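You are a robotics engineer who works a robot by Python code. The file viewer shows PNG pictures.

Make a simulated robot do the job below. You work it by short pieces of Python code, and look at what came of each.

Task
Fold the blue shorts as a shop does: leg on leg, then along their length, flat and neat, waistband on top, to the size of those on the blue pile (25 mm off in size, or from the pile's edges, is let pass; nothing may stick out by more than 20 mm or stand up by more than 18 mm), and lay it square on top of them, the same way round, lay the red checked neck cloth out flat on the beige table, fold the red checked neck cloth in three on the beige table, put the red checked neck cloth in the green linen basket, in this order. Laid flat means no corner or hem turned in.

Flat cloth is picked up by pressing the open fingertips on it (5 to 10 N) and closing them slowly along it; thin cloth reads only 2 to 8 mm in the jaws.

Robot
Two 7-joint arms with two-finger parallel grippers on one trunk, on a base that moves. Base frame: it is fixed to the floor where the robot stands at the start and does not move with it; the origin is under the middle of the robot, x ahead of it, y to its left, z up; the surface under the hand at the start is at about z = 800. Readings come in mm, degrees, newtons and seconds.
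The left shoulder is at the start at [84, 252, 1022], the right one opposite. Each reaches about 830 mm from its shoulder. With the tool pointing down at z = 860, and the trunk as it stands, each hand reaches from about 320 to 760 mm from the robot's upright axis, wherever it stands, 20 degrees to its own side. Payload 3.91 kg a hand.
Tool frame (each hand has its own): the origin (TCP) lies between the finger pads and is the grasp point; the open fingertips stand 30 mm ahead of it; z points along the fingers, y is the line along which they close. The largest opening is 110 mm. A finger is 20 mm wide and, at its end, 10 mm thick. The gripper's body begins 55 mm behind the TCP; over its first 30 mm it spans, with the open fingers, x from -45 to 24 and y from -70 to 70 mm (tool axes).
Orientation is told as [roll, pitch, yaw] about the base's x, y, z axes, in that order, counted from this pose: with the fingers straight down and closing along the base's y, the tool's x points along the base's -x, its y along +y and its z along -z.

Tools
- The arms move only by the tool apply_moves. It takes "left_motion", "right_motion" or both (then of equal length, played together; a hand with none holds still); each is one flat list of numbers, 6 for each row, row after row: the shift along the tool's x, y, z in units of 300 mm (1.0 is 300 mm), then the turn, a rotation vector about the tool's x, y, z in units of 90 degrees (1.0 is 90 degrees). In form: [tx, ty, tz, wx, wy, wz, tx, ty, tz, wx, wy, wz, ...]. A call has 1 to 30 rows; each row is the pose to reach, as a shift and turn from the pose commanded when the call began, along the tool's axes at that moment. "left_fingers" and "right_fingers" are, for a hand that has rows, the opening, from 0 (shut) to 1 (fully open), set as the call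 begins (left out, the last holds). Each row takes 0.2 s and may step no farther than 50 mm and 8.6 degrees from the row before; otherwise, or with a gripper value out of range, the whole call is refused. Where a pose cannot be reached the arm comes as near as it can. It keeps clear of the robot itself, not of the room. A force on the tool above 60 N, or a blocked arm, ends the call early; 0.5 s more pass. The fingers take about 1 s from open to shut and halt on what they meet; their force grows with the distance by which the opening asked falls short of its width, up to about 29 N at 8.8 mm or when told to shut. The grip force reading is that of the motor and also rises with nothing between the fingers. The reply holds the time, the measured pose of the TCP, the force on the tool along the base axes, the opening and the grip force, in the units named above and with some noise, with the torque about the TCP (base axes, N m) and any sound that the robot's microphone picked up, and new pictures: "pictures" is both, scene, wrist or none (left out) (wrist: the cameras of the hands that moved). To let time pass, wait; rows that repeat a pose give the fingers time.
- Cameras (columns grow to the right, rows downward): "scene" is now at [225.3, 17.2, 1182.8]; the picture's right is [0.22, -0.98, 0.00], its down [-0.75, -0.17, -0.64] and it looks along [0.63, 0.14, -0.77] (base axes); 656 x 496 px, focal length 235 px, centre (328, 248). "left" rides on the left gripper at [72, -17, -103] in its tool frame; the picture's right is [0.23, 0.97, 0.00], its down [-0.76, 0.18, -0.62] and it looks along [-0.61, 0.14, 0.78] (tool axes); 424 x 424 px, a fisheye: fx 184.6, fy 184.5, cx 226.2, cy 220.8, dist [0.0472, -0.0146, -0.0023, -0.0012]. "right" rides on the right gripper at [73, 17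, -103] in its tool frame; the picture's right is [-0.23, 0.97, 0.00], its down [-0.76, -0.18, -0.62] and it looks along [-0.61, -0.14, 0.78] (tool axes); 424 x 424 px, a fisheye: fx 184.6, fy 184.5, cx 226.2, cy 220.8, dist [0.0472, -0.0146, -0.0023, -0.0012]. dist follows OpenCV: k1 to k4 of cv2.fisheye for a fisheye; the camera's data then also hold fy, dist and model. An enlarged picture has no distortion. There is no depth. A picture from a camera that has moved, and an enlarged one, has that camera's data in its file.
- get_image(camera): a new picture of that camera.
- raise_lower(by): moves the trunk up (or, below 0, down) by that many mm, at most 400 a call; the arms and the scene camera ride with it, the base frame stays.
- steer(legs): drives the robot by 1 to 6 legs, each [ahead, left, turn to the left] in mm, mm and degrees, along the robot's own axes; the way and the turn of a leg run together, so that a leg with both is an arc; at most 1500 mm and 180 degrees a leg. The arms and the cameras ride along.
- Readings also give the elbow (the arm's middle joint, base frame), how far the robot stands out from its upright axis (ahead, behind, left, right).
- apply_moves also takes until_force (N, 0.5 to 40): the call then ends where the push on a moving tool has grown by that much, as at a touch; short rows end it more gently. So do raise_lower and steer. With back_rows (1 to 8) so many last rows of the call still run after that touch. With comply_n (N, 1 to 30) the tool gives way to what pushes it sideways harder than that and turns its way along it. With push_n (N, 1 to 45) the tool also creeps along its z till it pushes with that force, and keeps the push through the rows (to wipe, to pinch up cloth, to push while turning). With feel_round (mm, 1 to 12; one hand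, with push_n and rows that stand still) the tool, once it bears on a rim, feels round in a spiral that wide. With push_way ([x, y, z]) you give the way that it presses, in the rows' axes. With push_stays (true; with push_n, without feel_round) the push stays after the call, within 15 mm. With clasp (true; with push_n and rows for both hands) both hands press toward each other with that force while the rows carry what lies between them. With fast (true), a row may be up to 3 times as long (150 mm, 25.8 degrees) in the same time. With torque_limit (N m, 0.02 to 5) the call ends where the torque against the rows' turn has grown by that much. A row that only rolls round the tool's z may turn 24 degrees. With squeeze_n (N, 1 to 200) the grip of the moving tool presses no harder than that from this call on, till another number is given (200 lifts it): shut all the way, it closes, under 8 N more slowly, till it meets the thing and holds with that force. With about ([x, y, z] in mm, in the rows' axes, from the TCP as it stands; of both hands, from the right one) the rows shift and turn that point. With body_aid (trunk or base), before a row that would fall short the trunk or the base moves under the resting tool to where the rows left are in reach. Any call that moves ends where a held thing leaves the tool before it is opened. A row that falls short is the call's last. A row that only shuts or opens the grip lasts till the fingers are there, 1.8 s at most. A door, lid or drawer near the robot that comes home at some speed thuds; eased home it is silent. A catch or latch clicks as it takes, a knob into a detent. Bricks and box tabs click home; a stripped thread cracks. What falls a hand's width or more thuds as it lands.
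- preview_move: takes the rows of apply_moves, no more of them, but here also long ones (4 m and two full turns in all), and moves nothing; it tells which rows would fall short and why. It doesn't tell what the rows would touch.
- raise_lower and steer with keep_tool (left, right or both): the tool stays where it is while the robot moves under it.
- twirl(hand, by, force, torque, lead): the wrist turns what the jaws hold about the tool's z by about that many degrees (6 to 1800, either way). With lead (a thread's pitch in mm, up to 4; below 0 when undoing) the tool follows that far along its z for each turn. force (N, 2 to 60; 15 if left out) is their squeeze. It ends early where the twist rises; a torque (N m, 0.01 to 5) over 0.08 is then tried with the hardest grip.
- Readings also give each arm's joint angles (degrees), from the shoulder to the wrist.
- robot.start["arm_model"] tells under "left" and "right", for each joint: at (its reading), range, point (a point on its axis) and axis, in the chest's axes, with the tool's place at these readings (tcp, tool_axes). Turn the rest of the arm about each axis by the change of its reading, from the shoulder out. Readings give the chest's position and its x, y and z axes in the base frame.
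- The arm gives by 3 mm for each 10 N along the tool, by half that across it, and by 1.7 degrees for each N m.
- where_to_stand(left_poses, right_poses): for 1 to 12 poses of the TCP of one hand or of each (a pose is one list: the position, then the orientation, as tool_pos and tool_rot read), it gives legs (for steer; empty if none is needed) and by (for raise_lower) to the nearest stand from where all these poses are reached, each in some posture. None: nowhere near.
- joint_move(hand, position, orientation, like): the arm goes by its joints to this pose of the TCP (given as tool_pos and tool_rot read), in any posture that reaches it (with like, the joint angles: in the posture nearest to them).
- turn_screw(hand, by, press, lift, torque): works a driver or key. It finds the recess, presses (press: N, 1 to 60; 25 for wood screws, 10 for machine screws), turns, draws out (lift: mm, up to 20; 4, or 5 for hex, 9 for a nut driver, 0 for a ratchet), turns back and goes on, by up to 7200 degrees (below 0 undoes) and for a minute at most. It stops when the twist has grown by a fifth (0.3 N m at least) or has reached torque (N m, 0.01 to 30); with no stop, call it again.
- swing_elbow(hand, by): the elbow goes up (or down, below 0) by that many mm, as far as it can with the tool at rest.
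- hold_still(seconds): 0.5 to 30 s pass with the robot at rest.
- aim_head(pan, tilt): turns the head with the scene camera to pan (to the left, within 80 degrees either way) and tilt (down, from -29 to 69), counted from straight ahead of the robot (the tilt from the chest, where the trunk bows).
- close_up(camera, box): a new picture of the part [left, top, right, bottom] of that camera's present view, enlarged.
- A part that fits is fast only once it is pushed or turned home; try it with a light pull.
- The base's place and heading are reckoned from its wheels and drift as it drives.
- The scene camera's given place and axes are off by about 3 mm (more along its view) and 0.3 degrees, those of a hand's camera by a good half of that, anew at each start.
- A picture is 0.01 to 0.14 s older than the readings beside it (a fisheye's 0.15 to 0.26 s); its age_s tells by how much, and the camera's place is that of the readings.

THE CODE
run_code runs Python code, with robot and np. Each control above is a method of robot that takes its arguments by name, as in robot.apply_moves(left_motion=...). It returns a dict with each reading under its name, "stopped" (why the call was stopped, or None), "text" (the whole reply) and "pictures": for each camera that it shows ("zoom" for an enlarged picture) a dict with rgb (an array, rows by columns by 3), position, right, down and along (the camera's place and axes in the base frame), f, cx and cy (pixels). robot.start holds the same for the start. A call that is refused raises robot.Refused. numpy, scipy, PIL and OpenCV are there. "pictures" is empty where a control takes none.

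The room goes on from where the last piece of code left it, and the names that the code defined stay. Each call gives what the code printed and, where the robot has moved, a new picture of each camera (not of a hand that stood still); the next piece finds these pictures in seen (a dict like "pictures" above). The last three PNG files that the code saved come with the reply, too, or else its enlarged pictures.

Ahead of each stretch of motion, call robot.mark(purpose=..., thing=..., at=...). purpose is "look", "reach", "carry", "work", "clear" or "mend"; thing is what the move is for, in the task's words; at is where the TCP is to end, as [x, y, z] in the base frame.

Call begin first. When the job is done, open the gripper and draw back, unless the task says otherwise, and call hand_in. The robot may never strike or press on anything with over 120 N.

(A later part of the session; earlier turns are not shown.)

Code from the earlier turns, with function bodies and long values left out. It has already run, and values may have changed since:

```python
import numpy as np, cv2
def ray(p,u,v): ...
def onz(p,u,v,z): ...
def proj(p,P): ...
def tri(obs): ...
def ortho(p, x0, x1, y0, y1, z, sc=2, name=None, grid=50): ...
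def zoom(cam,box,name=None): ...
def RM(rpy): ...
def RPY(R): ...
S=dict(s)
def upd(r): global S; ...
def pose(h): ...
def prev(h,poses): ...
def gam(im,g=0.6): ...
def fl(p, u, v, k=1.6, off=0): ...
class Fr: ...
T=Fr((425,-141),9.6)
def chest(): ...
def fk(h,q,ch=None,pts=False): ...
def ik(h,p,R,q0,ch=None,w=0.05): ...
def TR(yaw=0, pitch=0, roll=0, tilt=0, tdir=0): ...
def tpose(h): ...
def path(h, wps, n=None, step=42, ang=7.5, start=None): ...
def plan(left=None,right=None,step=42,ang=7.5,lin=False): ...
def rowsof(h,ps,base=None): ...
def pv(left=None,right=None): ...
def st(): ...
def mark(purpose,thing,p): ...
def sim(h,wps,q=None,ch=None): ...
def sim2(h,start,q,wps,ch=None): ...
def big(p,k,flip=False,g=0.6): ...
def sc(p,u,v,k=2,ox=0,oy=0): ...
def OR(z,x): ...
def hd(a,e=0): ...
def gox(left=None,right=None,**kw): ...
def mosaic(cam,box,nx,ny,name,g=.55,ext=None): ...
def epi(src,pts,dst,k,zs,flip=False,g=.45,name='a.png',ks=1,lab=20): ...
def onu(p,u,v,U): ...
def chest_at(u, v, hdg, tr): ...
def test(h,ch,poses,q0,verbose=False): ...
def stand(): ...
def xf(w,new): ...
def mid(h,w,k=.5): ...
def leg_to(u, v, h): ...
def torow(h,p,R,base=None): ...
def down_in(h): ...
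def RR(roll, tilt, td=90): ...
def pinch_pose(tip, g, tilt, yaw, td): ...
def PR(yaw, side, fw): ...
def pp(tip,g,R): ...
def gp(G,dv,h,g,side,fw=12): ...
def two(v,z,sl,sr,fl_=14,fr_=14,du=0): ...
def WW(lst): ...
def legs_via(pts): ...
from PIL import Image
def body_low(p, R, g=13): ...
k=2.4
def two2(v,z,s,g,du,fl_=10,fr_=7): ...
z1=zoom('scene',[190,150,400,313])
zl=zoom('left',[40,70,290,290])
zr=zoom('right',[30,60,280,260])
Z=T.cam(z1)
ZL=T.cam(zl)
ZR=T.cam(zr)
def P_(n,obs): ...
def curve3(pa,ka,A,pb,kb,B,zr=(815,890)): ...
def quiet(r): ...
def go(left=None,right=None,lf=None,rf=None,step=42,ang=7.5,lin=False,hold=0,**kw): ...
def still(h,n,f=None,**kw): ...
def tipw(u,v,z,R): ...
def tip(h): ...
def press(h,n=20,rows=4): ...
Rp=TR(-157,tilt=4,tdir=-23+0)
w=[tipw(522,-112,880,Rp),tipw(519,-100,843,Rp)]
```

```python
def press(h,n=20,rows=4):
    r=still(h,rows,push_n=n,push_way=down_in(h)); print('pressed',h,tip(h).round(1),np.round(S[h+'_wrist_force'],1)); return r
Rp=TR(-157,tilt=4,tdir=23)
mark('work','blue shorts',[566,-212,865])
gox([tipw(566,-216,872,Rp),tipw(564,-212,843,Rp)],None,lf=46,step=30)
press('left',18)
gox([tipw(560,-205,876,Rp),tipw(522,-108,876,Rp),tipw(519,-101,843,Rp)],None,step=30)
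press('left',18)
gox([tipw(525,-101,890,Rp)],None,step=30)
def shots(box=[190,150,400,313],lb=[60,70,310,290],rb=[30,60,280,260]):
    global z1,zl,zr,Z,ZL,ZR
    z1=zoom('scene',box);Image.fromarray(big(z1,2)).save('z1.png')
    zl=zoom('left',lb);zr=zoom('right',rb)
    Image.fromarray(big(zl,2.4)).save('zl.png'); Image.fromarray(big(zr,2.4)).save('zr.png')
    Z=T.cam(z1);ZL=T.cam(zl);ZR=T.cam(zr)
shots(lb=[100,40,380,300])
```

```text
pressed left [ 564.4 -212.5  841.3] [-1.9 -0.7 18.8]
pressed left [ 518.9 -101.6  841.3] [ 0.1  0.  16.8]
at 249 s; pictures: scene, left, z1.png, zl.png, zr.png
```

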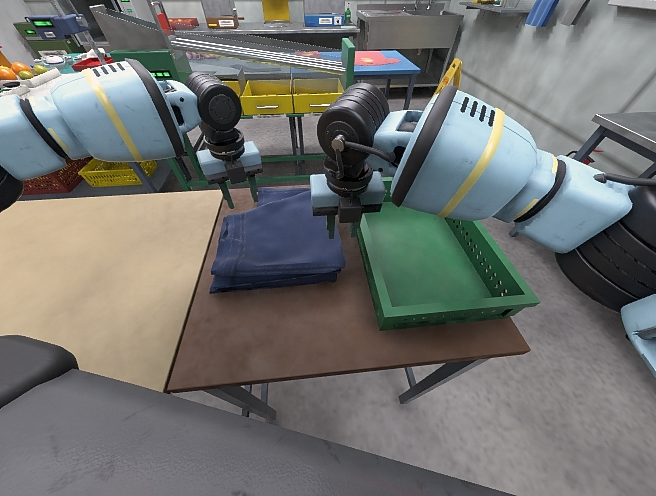

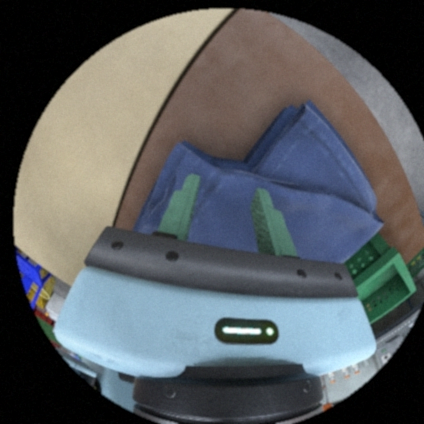

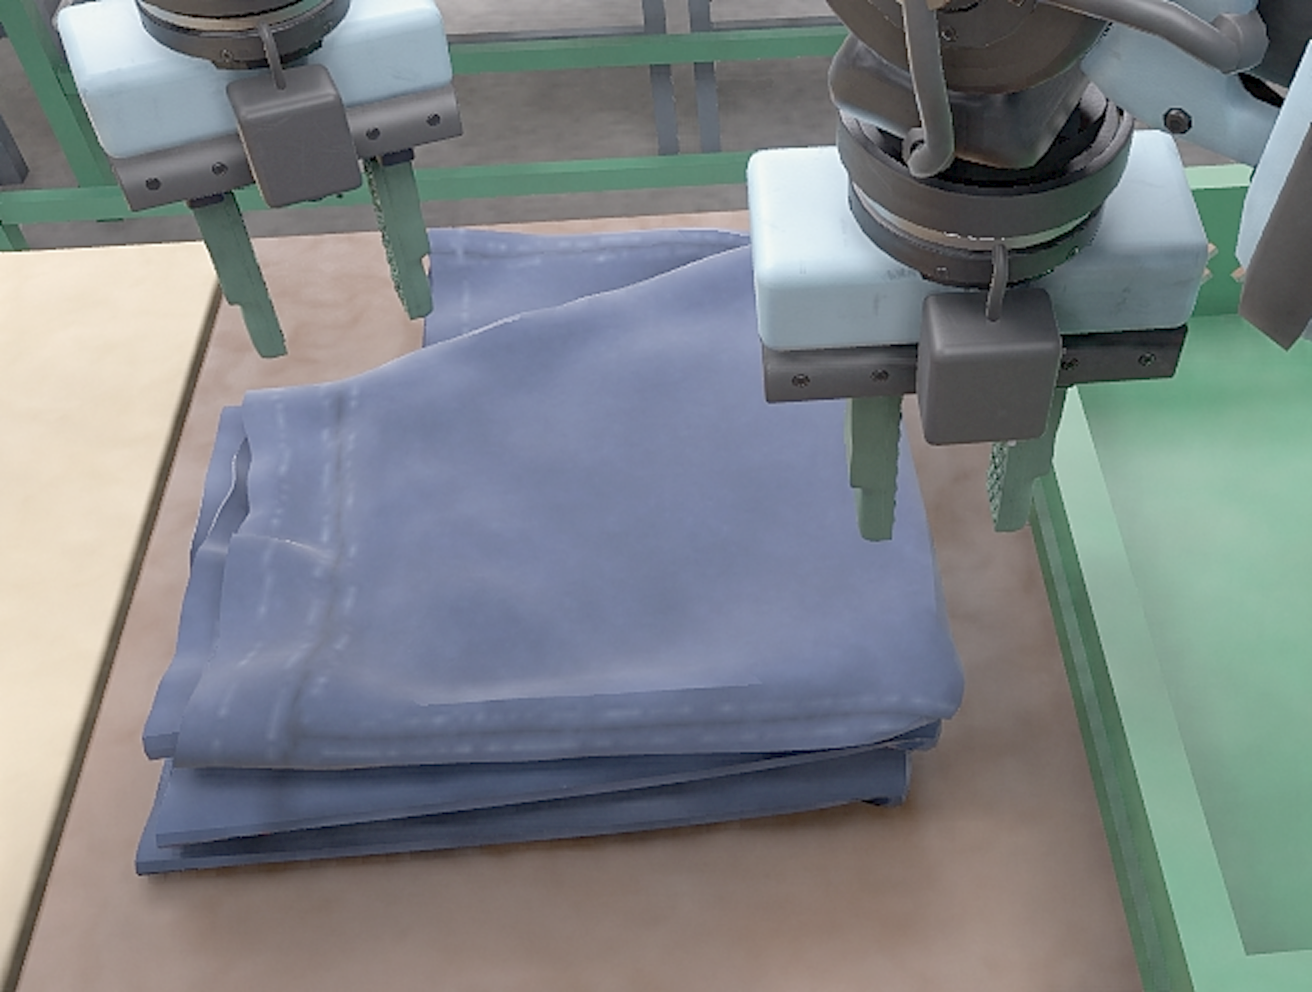

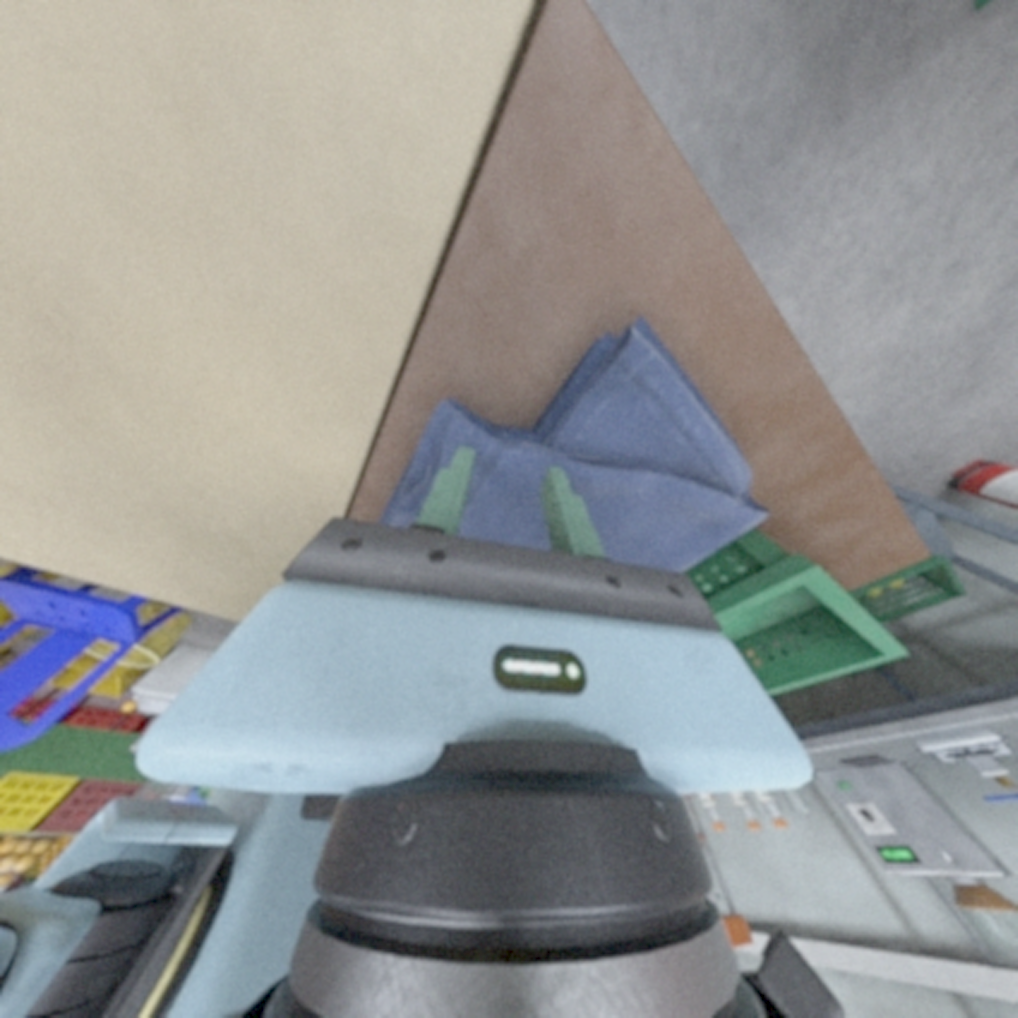

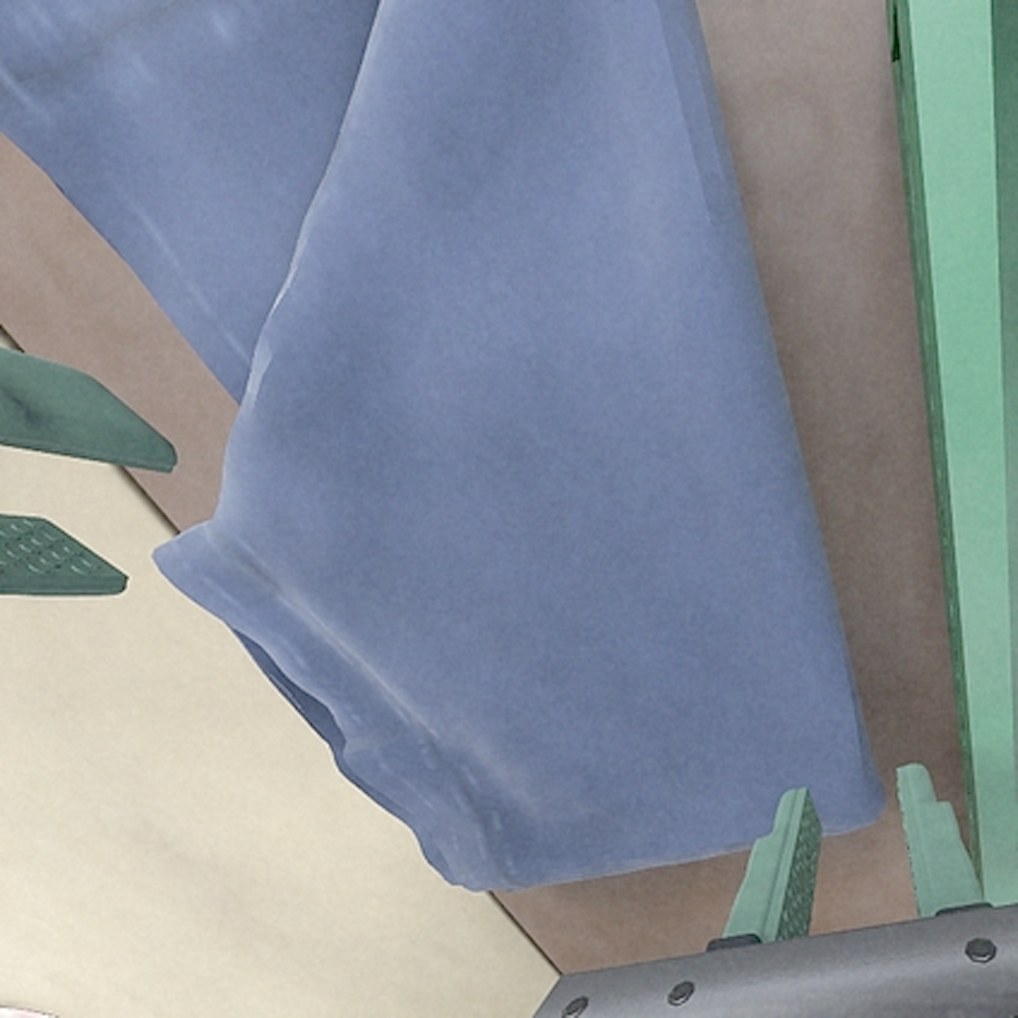

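```python
zl=zoom('left',[140,90,390,260]);ZL=T.cam(zl)
zl=zoom('left',[150,80,300,230]);ZL=T.cam(zl);Image.fromarray(big(zl,2.4)).save('zl.png')
zl2=zoom('left',[250,100,400,250]);ZL2=T.cam(zl2);Image.fromarray(big(zl2,2.4)).save('zl2.png')
P_('waist far corner',[sc(Z,244,392),sc(ZR,153,553,k)])
P_('waist ridge',[sc(Z,232,534),sc(ZR,338,770,k)])
o=curve3(Z,2,[(300,386),(345,381),(390,362),(425,346),(480,329),(530,313),(566,302),(620,288),(680,265),(748,245)],ZR,2.4,[(153,553),(180,536),(215,518),(225,470),(240,410),(256,345),(290,275),(310,205),(335,135),(360,60),(380,0)])
```

```text
waist far corner [529. -50. 842.] [1.8 1.8]
waist ridge [434. -67. 857.] [0.4 0.4]
(300, 386) [525. -74. 848.] 0.0
(345, 381) [526. -92. 849.] 0.2
(390, 362) [ 520. -115.  862.] 0.3
(425, 346) [ 519. -131.  871.] 0.2
(480, 329) [ 534. -150.  866.] 0.1
(530, 313) [ 548. -169.  862.] 0.1
(566, 302) [ 552. -184.  863.] 0.2
(620, 288) [ 566. -206.  858.] 0.3
(680, 265) [ 570. -233.  866.] 0.2
(748, 245) [ 574. -263.  870.] 9.0
at 249 s; pictures: zl.png, zl2.png
```

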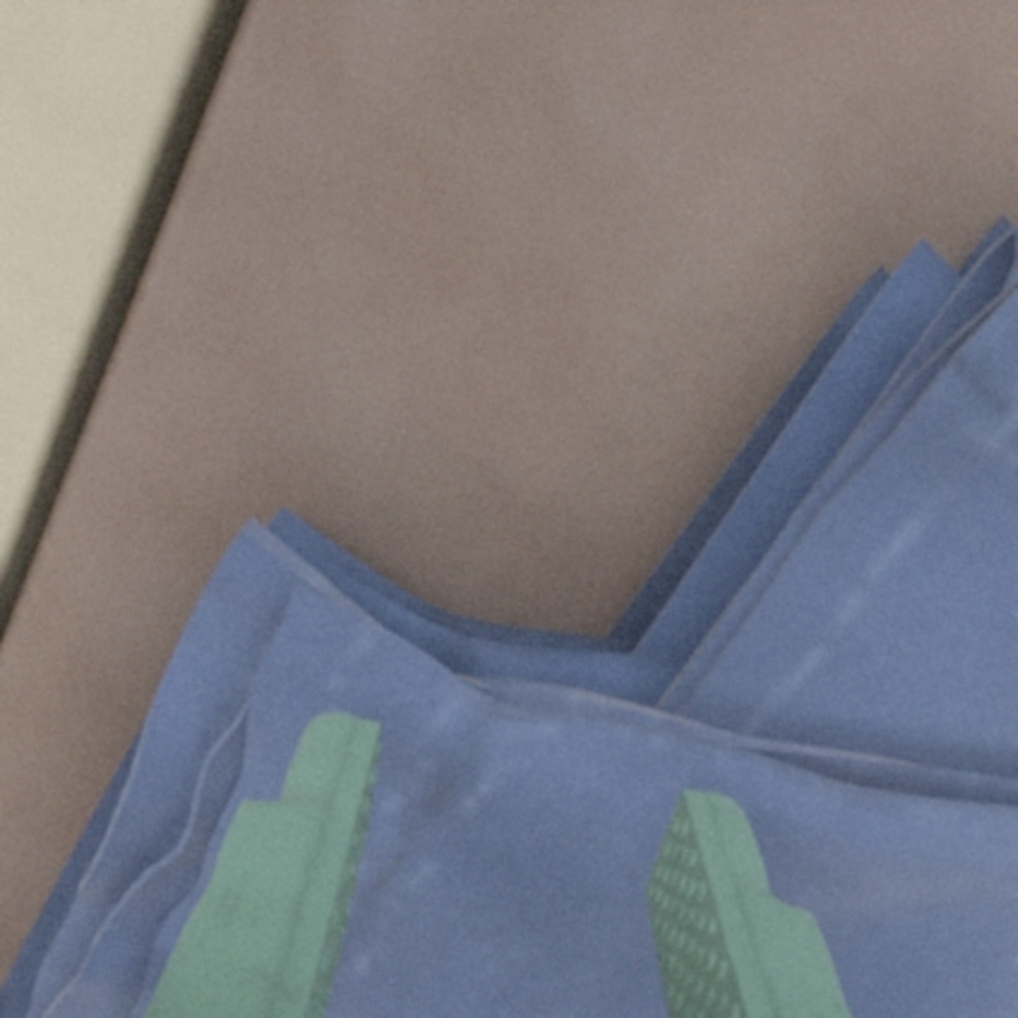

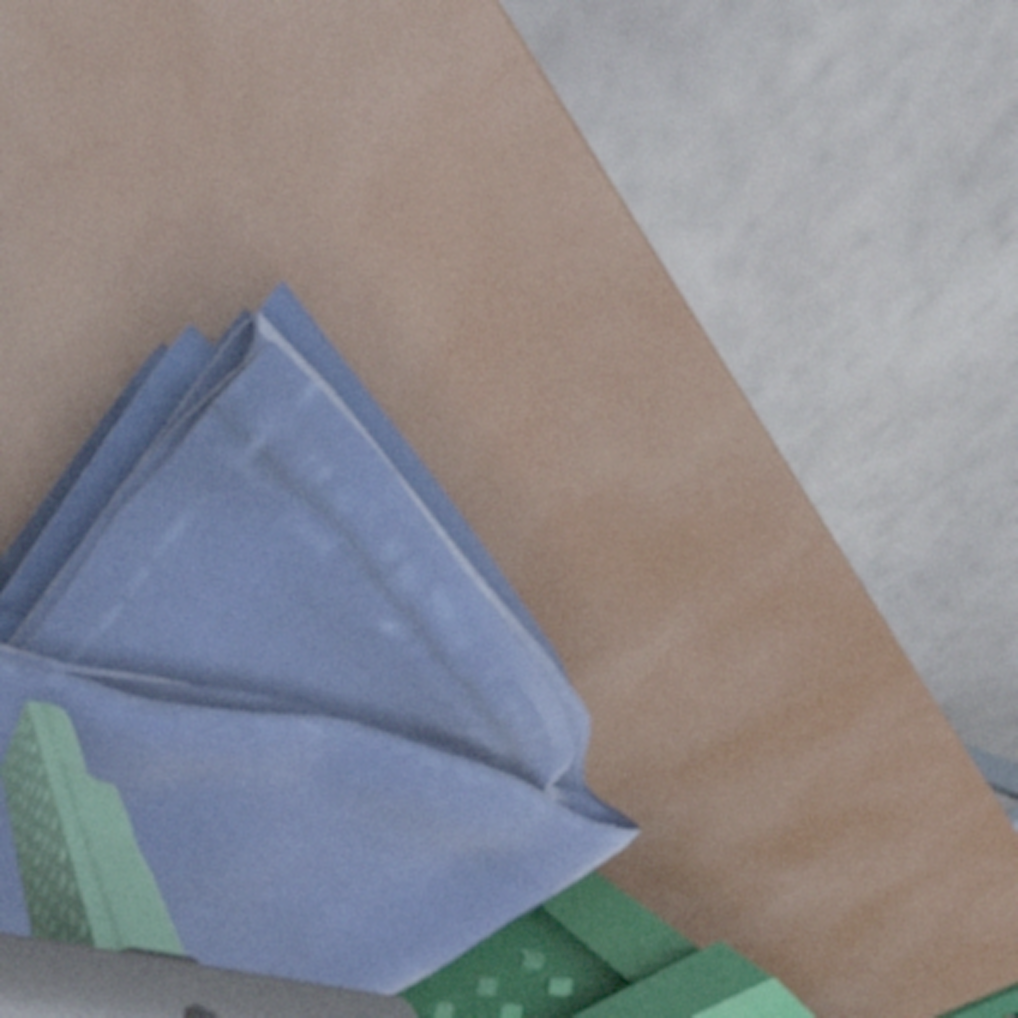

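```python
P_('waist far corner',[sc(Z,244,392),sc(ZL,300,582,k)])
P_('lower waist far corner',[sc(Z,222,408),sc(ZL,252,520,k)])
o=curve3(Z,2,[(300,386),(345,381),(390,362),(425,346)],ZL,2.4,[(300,582),(380,628),(460,680),(500,697),(560,697),(650,712),(740,745),(800,770),(870,792),(1015,803)])
o=curve3(Z,2,[(480,329),(530,313),(566,302),(620,288),(680,265),(748,245)],ZL2,2.4,[(0,648),(70,668),(130,693),(200,708),(320,717),(380,738),(470,768),(550,797),(636,830)])
print('leg')
P_('hem corner',[sc(Z,429,229),sc(ZL2,258,316,k)])
o=curve3(Z,2,[(480,231),(540,235),(600,232),(660,230),(715,229)],ZL2,2.4,[(258,316),(320,385),(400,480),(470,570),(530,640),(565,700),(572,750),(550,790)])
for z in (840,850,860): print(onz(*sc(ZL2,637,830,k),z).round())
```

```text
waist far corner [522. -54. 850.] [1.5 1.5]
lower waist far corner [524. -42. 841.] [1.5 1.5]
(300, 386) [524. -74. 850.] 0.6
(345, 381) [526. -93. 850.] 0.1
(390, 362) [ 535. -110.  850.] 0.7
(425, 346) [ 542. -124.  852.] 0.1
(480, 329) [ 549. -147.  854.] 0.2
(530, 313) [ 558. -167.  854.] 0.3
(566, 302) [ 565. -182.  853.] 0.0
(620, 288) [ 577. -205.  850.] 0.4
(680, 265) [ 586. -232.  854.] 0.6
(748, 245) [ 596. -263.  854.] 0.5
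leg
hem corner [ 625. -116.  851.] [1.3 1.3]
(480, 231) [ 625. -140.  850.] 0.3
(540, 235) [ 626. -167.  845.] 0.4
(600, 232) [ 625. -195.  846.] 0.2
(660, 230) [ 625. -222.  845.] 0.3
(715, 229) [ 623. -248.  845.] 0.3
[ 614. -336.  840.]
[ 612. -321.  850.]
[ 610. -306.  860.]
at 249 s; pictures: none, as the robot has not moved
```

```python
def press2(n=18,rows=4):
    r=upd(robot.apply_moves(left_motion=[0.]*6*rows,right_motion=[0.]*6*rows,push_n=n));quiet(r)
    print('pressed',tip('left').round(1),np.round(S['left_wrist_force'],1),tip('right').round(1),np.round(S['right_wrist_force'],1))
Rl=TR(-180,tilt=5,tdir=0);Rr=TR(-180)
L1=[tipw(612,-146,872,Rl),tipw(614,-148,839,Rl)];R1=[tipw(361,-178,872,Rr),tipw(360,-172,840,Rr)]
Rl2=TR(-165,tilt=5,tdir=15)
L2=[tipw(612,-154,872,Rl),tipw(592,-268,872,Rl2),tipw(592,-274,843,Rl2)];R2=[tipw(360,-178,870,Rr),tipw(360,-266,870,Rr),tipw(360,-272,840,Rr)]
Rl3=TR(-90)
L3=[tipw(590,-268,878,Rl2),tipw(412,-74,880,Rl3),tipw(406,-72,843,Rl3)]
print(pv(L1+L2+L3,R1+R2+[tipw(360,-280,880,Rr),tipw(330,-330,960,Rr),tipw(330,-330,961,Rr)]))
```

```text
right hand would fall short: row 1, 2, 3, 4 (row 1: the arm would meet the robot's body; short by 38.0 mm and 2.0 degrees; another posture of the arm reaches the last pose; with body_aid the robot looks for a place from which the rows are in reach)
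at 249 s; pictures: scene
```

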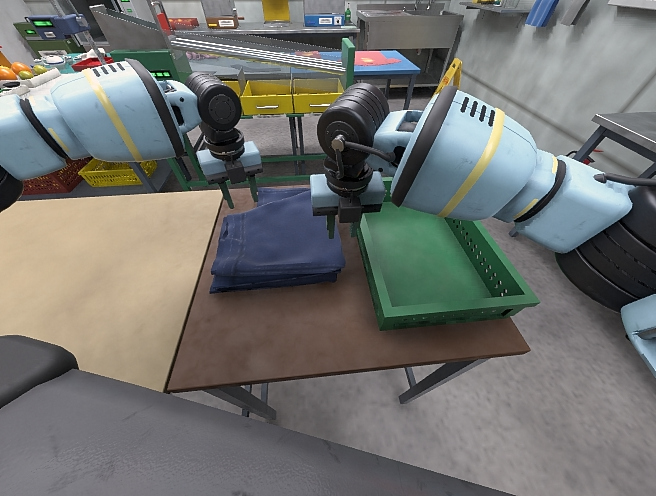

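```python
R1=[tipw(360,-276,872,Rr),tipw(359,-272,840,Rr)]
R2=[tipw(358,-276,880,Rr),tipw(320,-400,960,Rr),tipw(300,-420,980,Rr)]
L3=[tipw(586,-268,878,Rl2),tipw(366,-175,878,TR(-180)),tipw(361,-170,843,TR(-180))]
L4=[tipw(364,-165,876,TR(-175)),tipw(402,-76,878,Rl3),tipw(406,-72,843,Rl3)]
print(pv(L1+L2+L3+L4,R1+R2+[R2[-1]]*6))
```

```text
every row is in reach
at 249 s; pictures: scene
```

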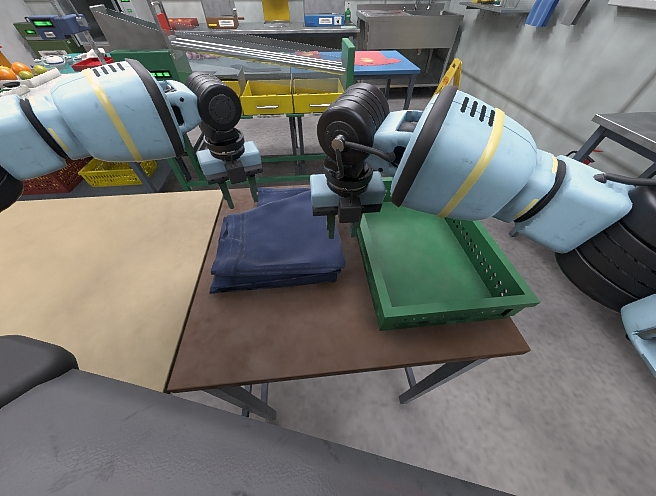

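```python
mark('work','blue shorts',[614,-148,868])
R1[-1]=tipw(359,-272,838,Rr)
gox(L1,R1,lf=46,rf=56,step=30);press2()
gox(L2,R2,step=36);press('left',18)
mark('work','blue shorts',[361,-170,872])
gox(L3,None,lf=60,step=36);press('left',18)
gox(L4,None,lf=46,step=36);press('left',18)
mark('clear','blue shorts',[406,-40,930])
gox([tipw(408,-60,900,Rl3)],None,step=36)
shots(lb=[60,40,380,300],rb=[0,0,260,260])
```

```text
pressed [ 614.2 -147.3  837.9] [-1.4  1.2 16.1] [ 358.5 -271.6  836.3] [-0.1 -1.9 17. ]
pressed left [ 591.7 -273.3  840. ] [ 0.5  0.5 17.4]
pressed left [ 361.8 -172.2  840.7] [ 0.9 -0.4 18.2]
pressed left [405.1 -71.5 839.1] [-3.4  0.6 19. ]
at 263 s; pictures: scene, right, left, z1.png, zl.png, zr.png
```

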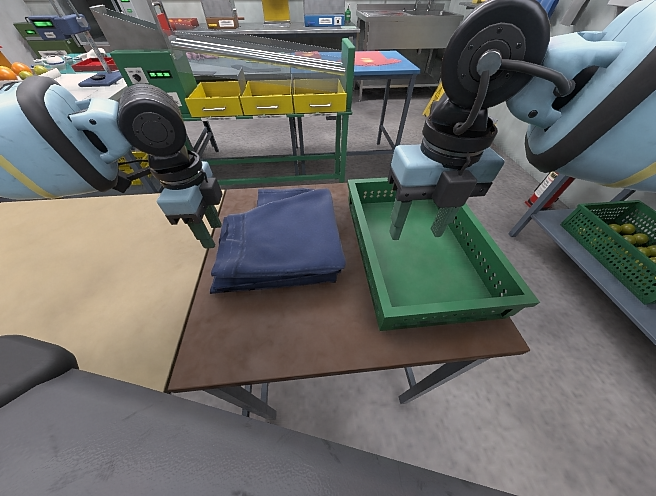

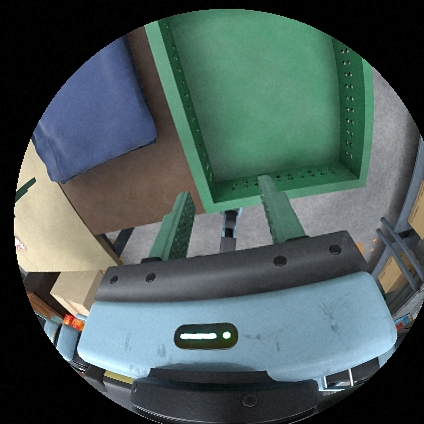

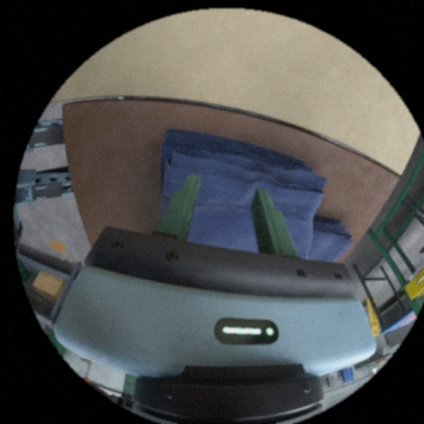

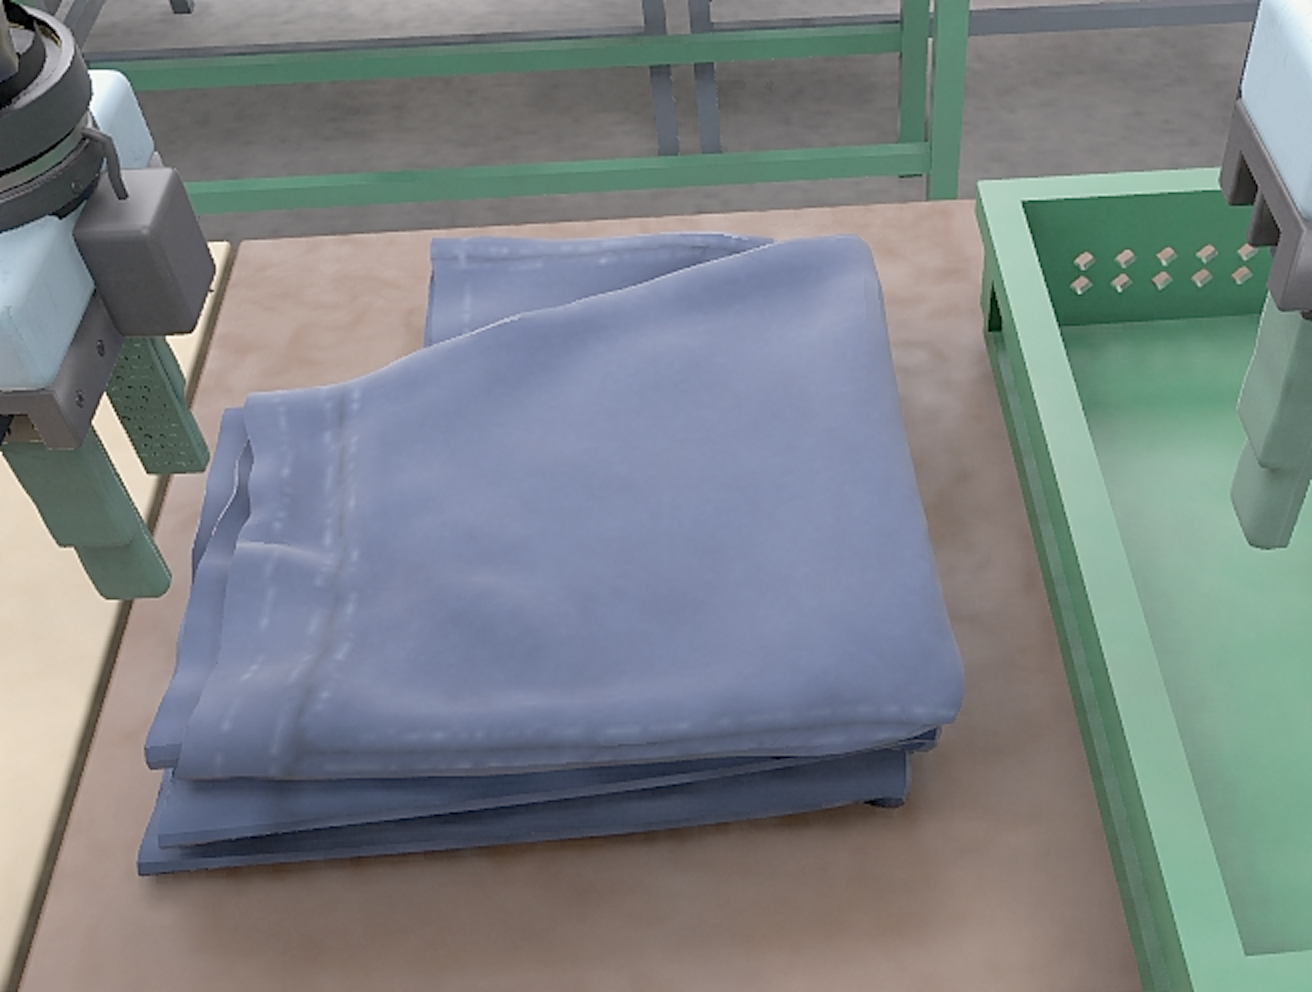

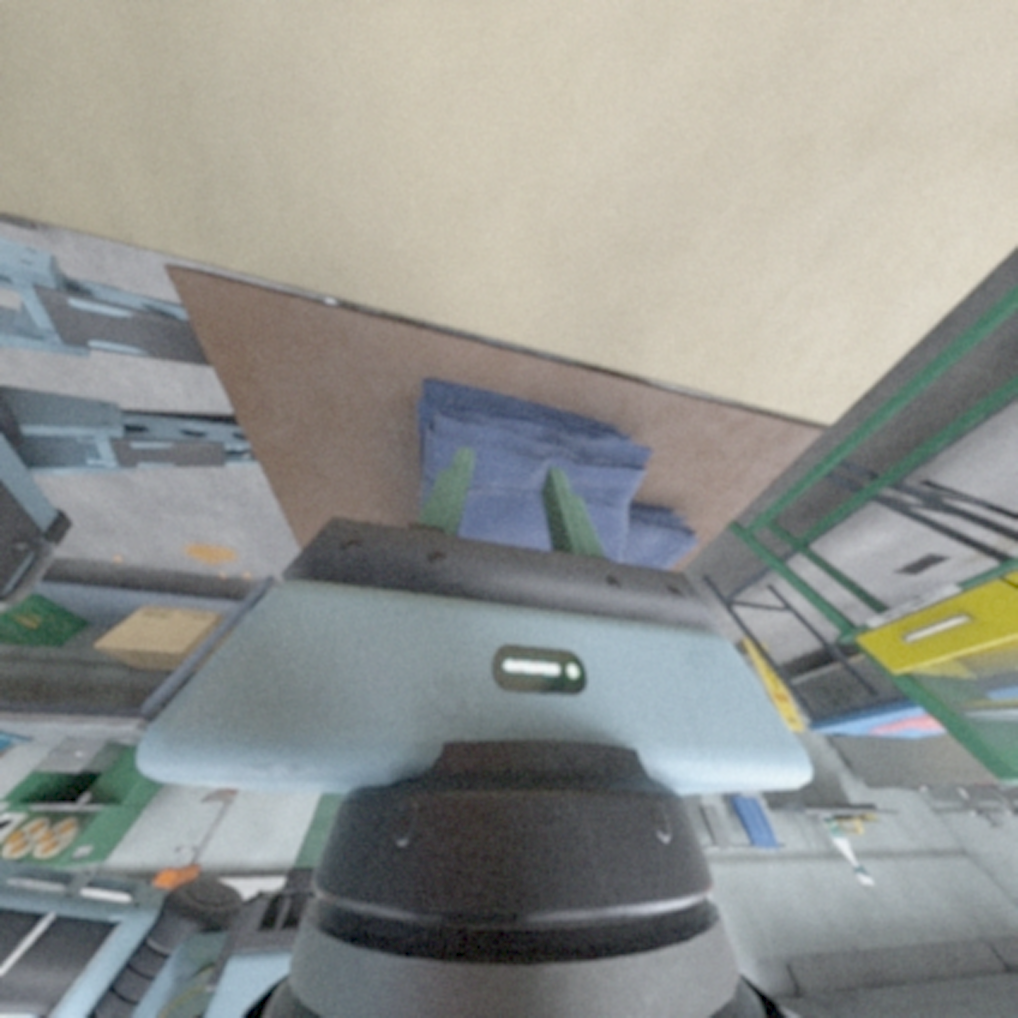

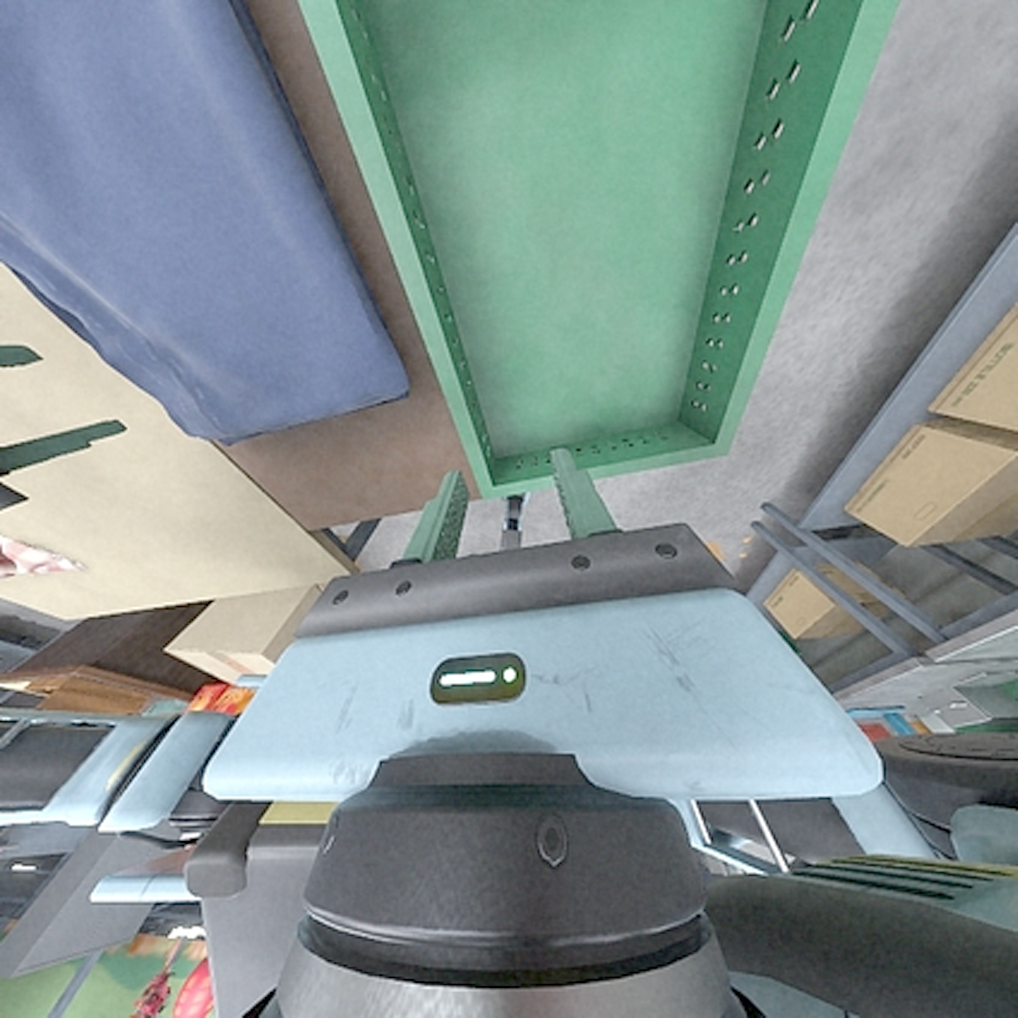

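```python
zl=zoom('left',[150,110,340,250]);ZL=T.cam(zl);Image.fromarray(big(zl,2.4)).save('zl.png')
zr=zoom('right',[25,40,165,190]);ZR=T.cam(zr);Image.fromarray(big(zr,2.4)).save('zr.png')
Image.fromarray(gam(ortho(Z,280,700,-400,30,842,2.4,None,50),.6)).save('o.png')
```

```text
at 263 s; pictures: zl.png, zr.png, o.png
```

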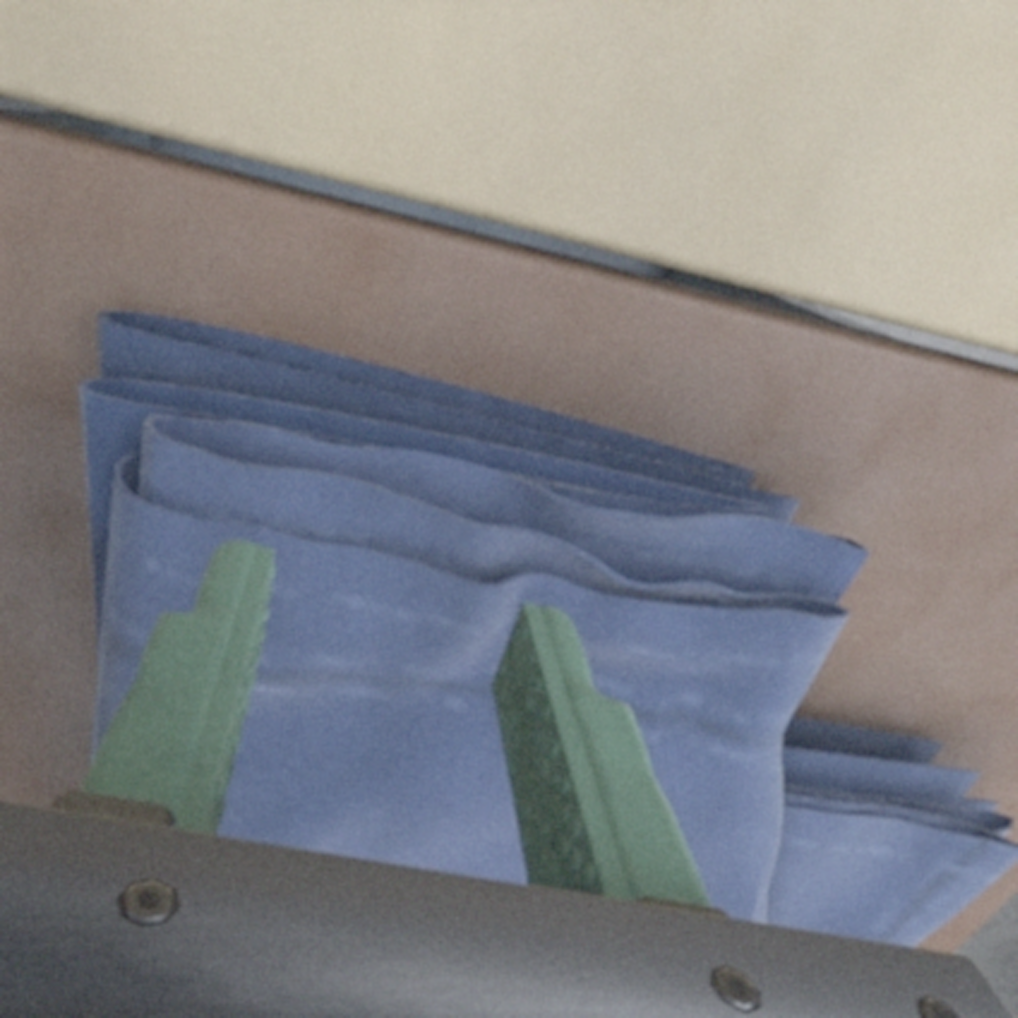

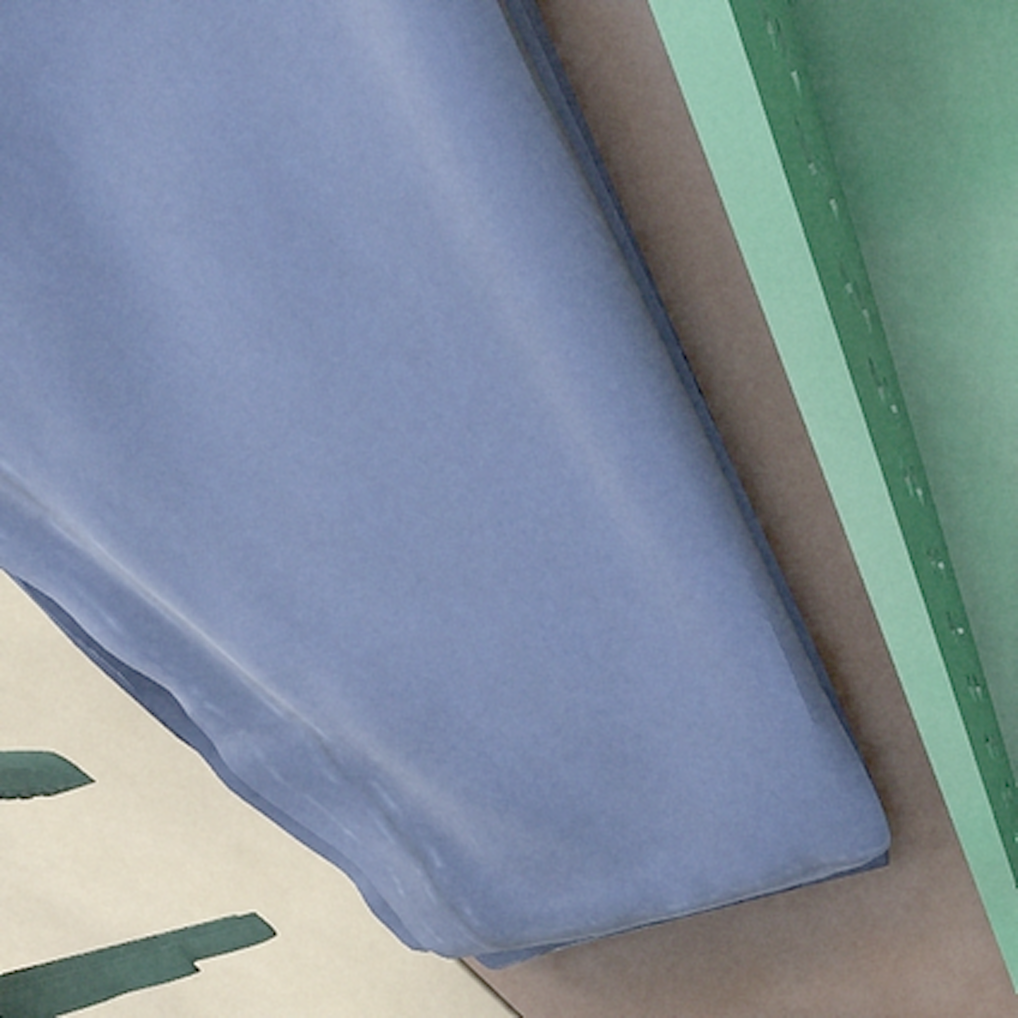

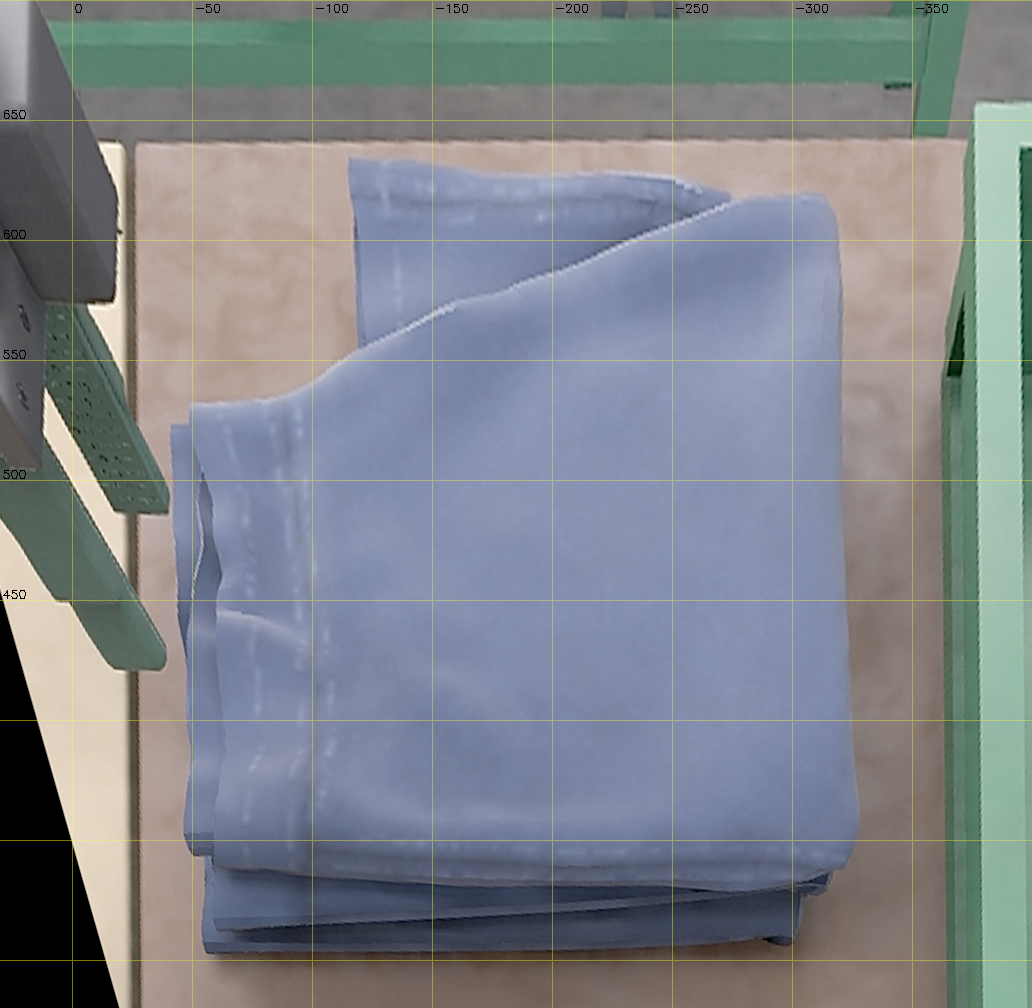

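```python
P_('waist far corner',[sc(Z,246,395),sc(ZL,847,612,k)])
P_('lower waist far corner',[sc(Z,224,409),sc(ZL,866,547,k)])
P_('ridge',[sc(Z,237,543),sc(ZL,535,574,k)])
P_('near top corner',[sc(Z,175,772),sc(ZL,119,470,k)])
P_('near lower corner',[sc(Z,145,755),sc(ZL,146,420,k)])
P_('pile near corner',[sc(Z,159,838),sc(ZL,82,388,k)])
P_('pile low near corner',[sc(Z,138,866),sc(ZL,102,316,k)])
P_('hem corner',[sc(Z,431,239),sc(ZL,1017,848,k)])
P_('fold near',[sc(Z,960,712),sc(ZR,888,845,k)])
P_('pile fold near',[sc(Z,938,745),sc(ZR,888,862,k)])
```

```text
waist far corner [522. -54. 853.] [2.6 2.6]
lower waist far corner [525. -41. 842.] [1.8 1.8]
ridge [444. -64. 847.] [3.1 3.1]
near top corner [342. -62. 844.] [2.5 2.5]
near lower corner [348. -50. 845.] [1.3 1.3]
pile near corner [328. -52. 825.] [1.7 1.7]
pile low near corner [328. -39. 808.] [1.7 1.7]
hem corner [ 623. -118.  852.] [2.1 2.1]
fold near [ 344. -324.  840.] [0.5 0.5]
pile fold near [ 336. -316.  832.] [0. 0.]
at 263 s; pictures: none, as the robot has not moved
```

```python
mark('clear','blue shorts',[430,-20,1010])
gox([tipw(440,-10,985,Rl3)],None,step=45)
st()
```

```text
left [ 439.4  -10.2 1015.7] [  0.2  -0.1 -89.9] F [-0.1 -0.6 -0.1] gap 45.8 0.0 q [ 137   64  -88  101  100 -104  -33] elb [ 251.4  221.1 1126. ]
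right [ 302.5 -422.  1006.8] [ -0.5  -0.4 180. ] F [ 0.2  0.5 -0.1] gap 56.0 0.1 q [130  21 -81  96 -80 101  58] elb [ 120.2 -663.3 1131.2]
t 264.4 robot [-144.5 -215.1] -18.1 trunk [-343.0, 172.0] stopped None
at 264 s; pictures: scene, left
```

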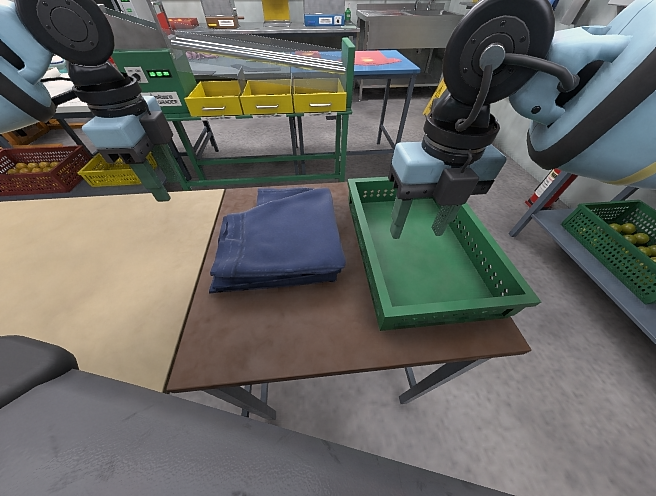

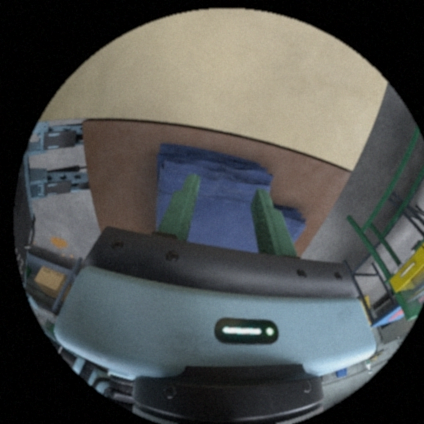

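```python
legs=legs_via([(-290,-190,-8),(-295,300,0),(-220,550,0)])
print(np.round(legs))
robot.mark(purpose='reach',thing='red checked neck cloth',at=[float(round(x)) for x in T.b([270,490,1000])])
r=upd(robot.steer(legs=legs));quiet(r);st()
ps=r['pictures']['scene'];Image.fromarray(ps['rgb']).resize((1312,992),Image.LANCZOS).save('s.png')
```

```text
[[-148.   -8.   10.]
 [ -39.  489.    8.]
 [  75.  250.    0.]]
left [ 254.4  938.5 1015.6] [  0.2   0.  -70.6] F [-0.2 -0.4  0.3] gap 45.8 0.0 q [ 137   64  -88  101  100 -104  -33] elb [   0.8 1095.3 1126.2]
right [ 261.5  504.7 1005.6] [  -0.1   -0.6 -160.7] F [ 0.2  0.2 -0.1] gap 56.0 0.0 q [130  21 -81  96 -80 101  58] elb [ 169.9  218.7 1131.9]
t 272.6 robot [-230.   552.6] 1.4 trunk [-342.0, 173.0] stopped None
at 273 s; pictures: scene, right, left, s.png
```

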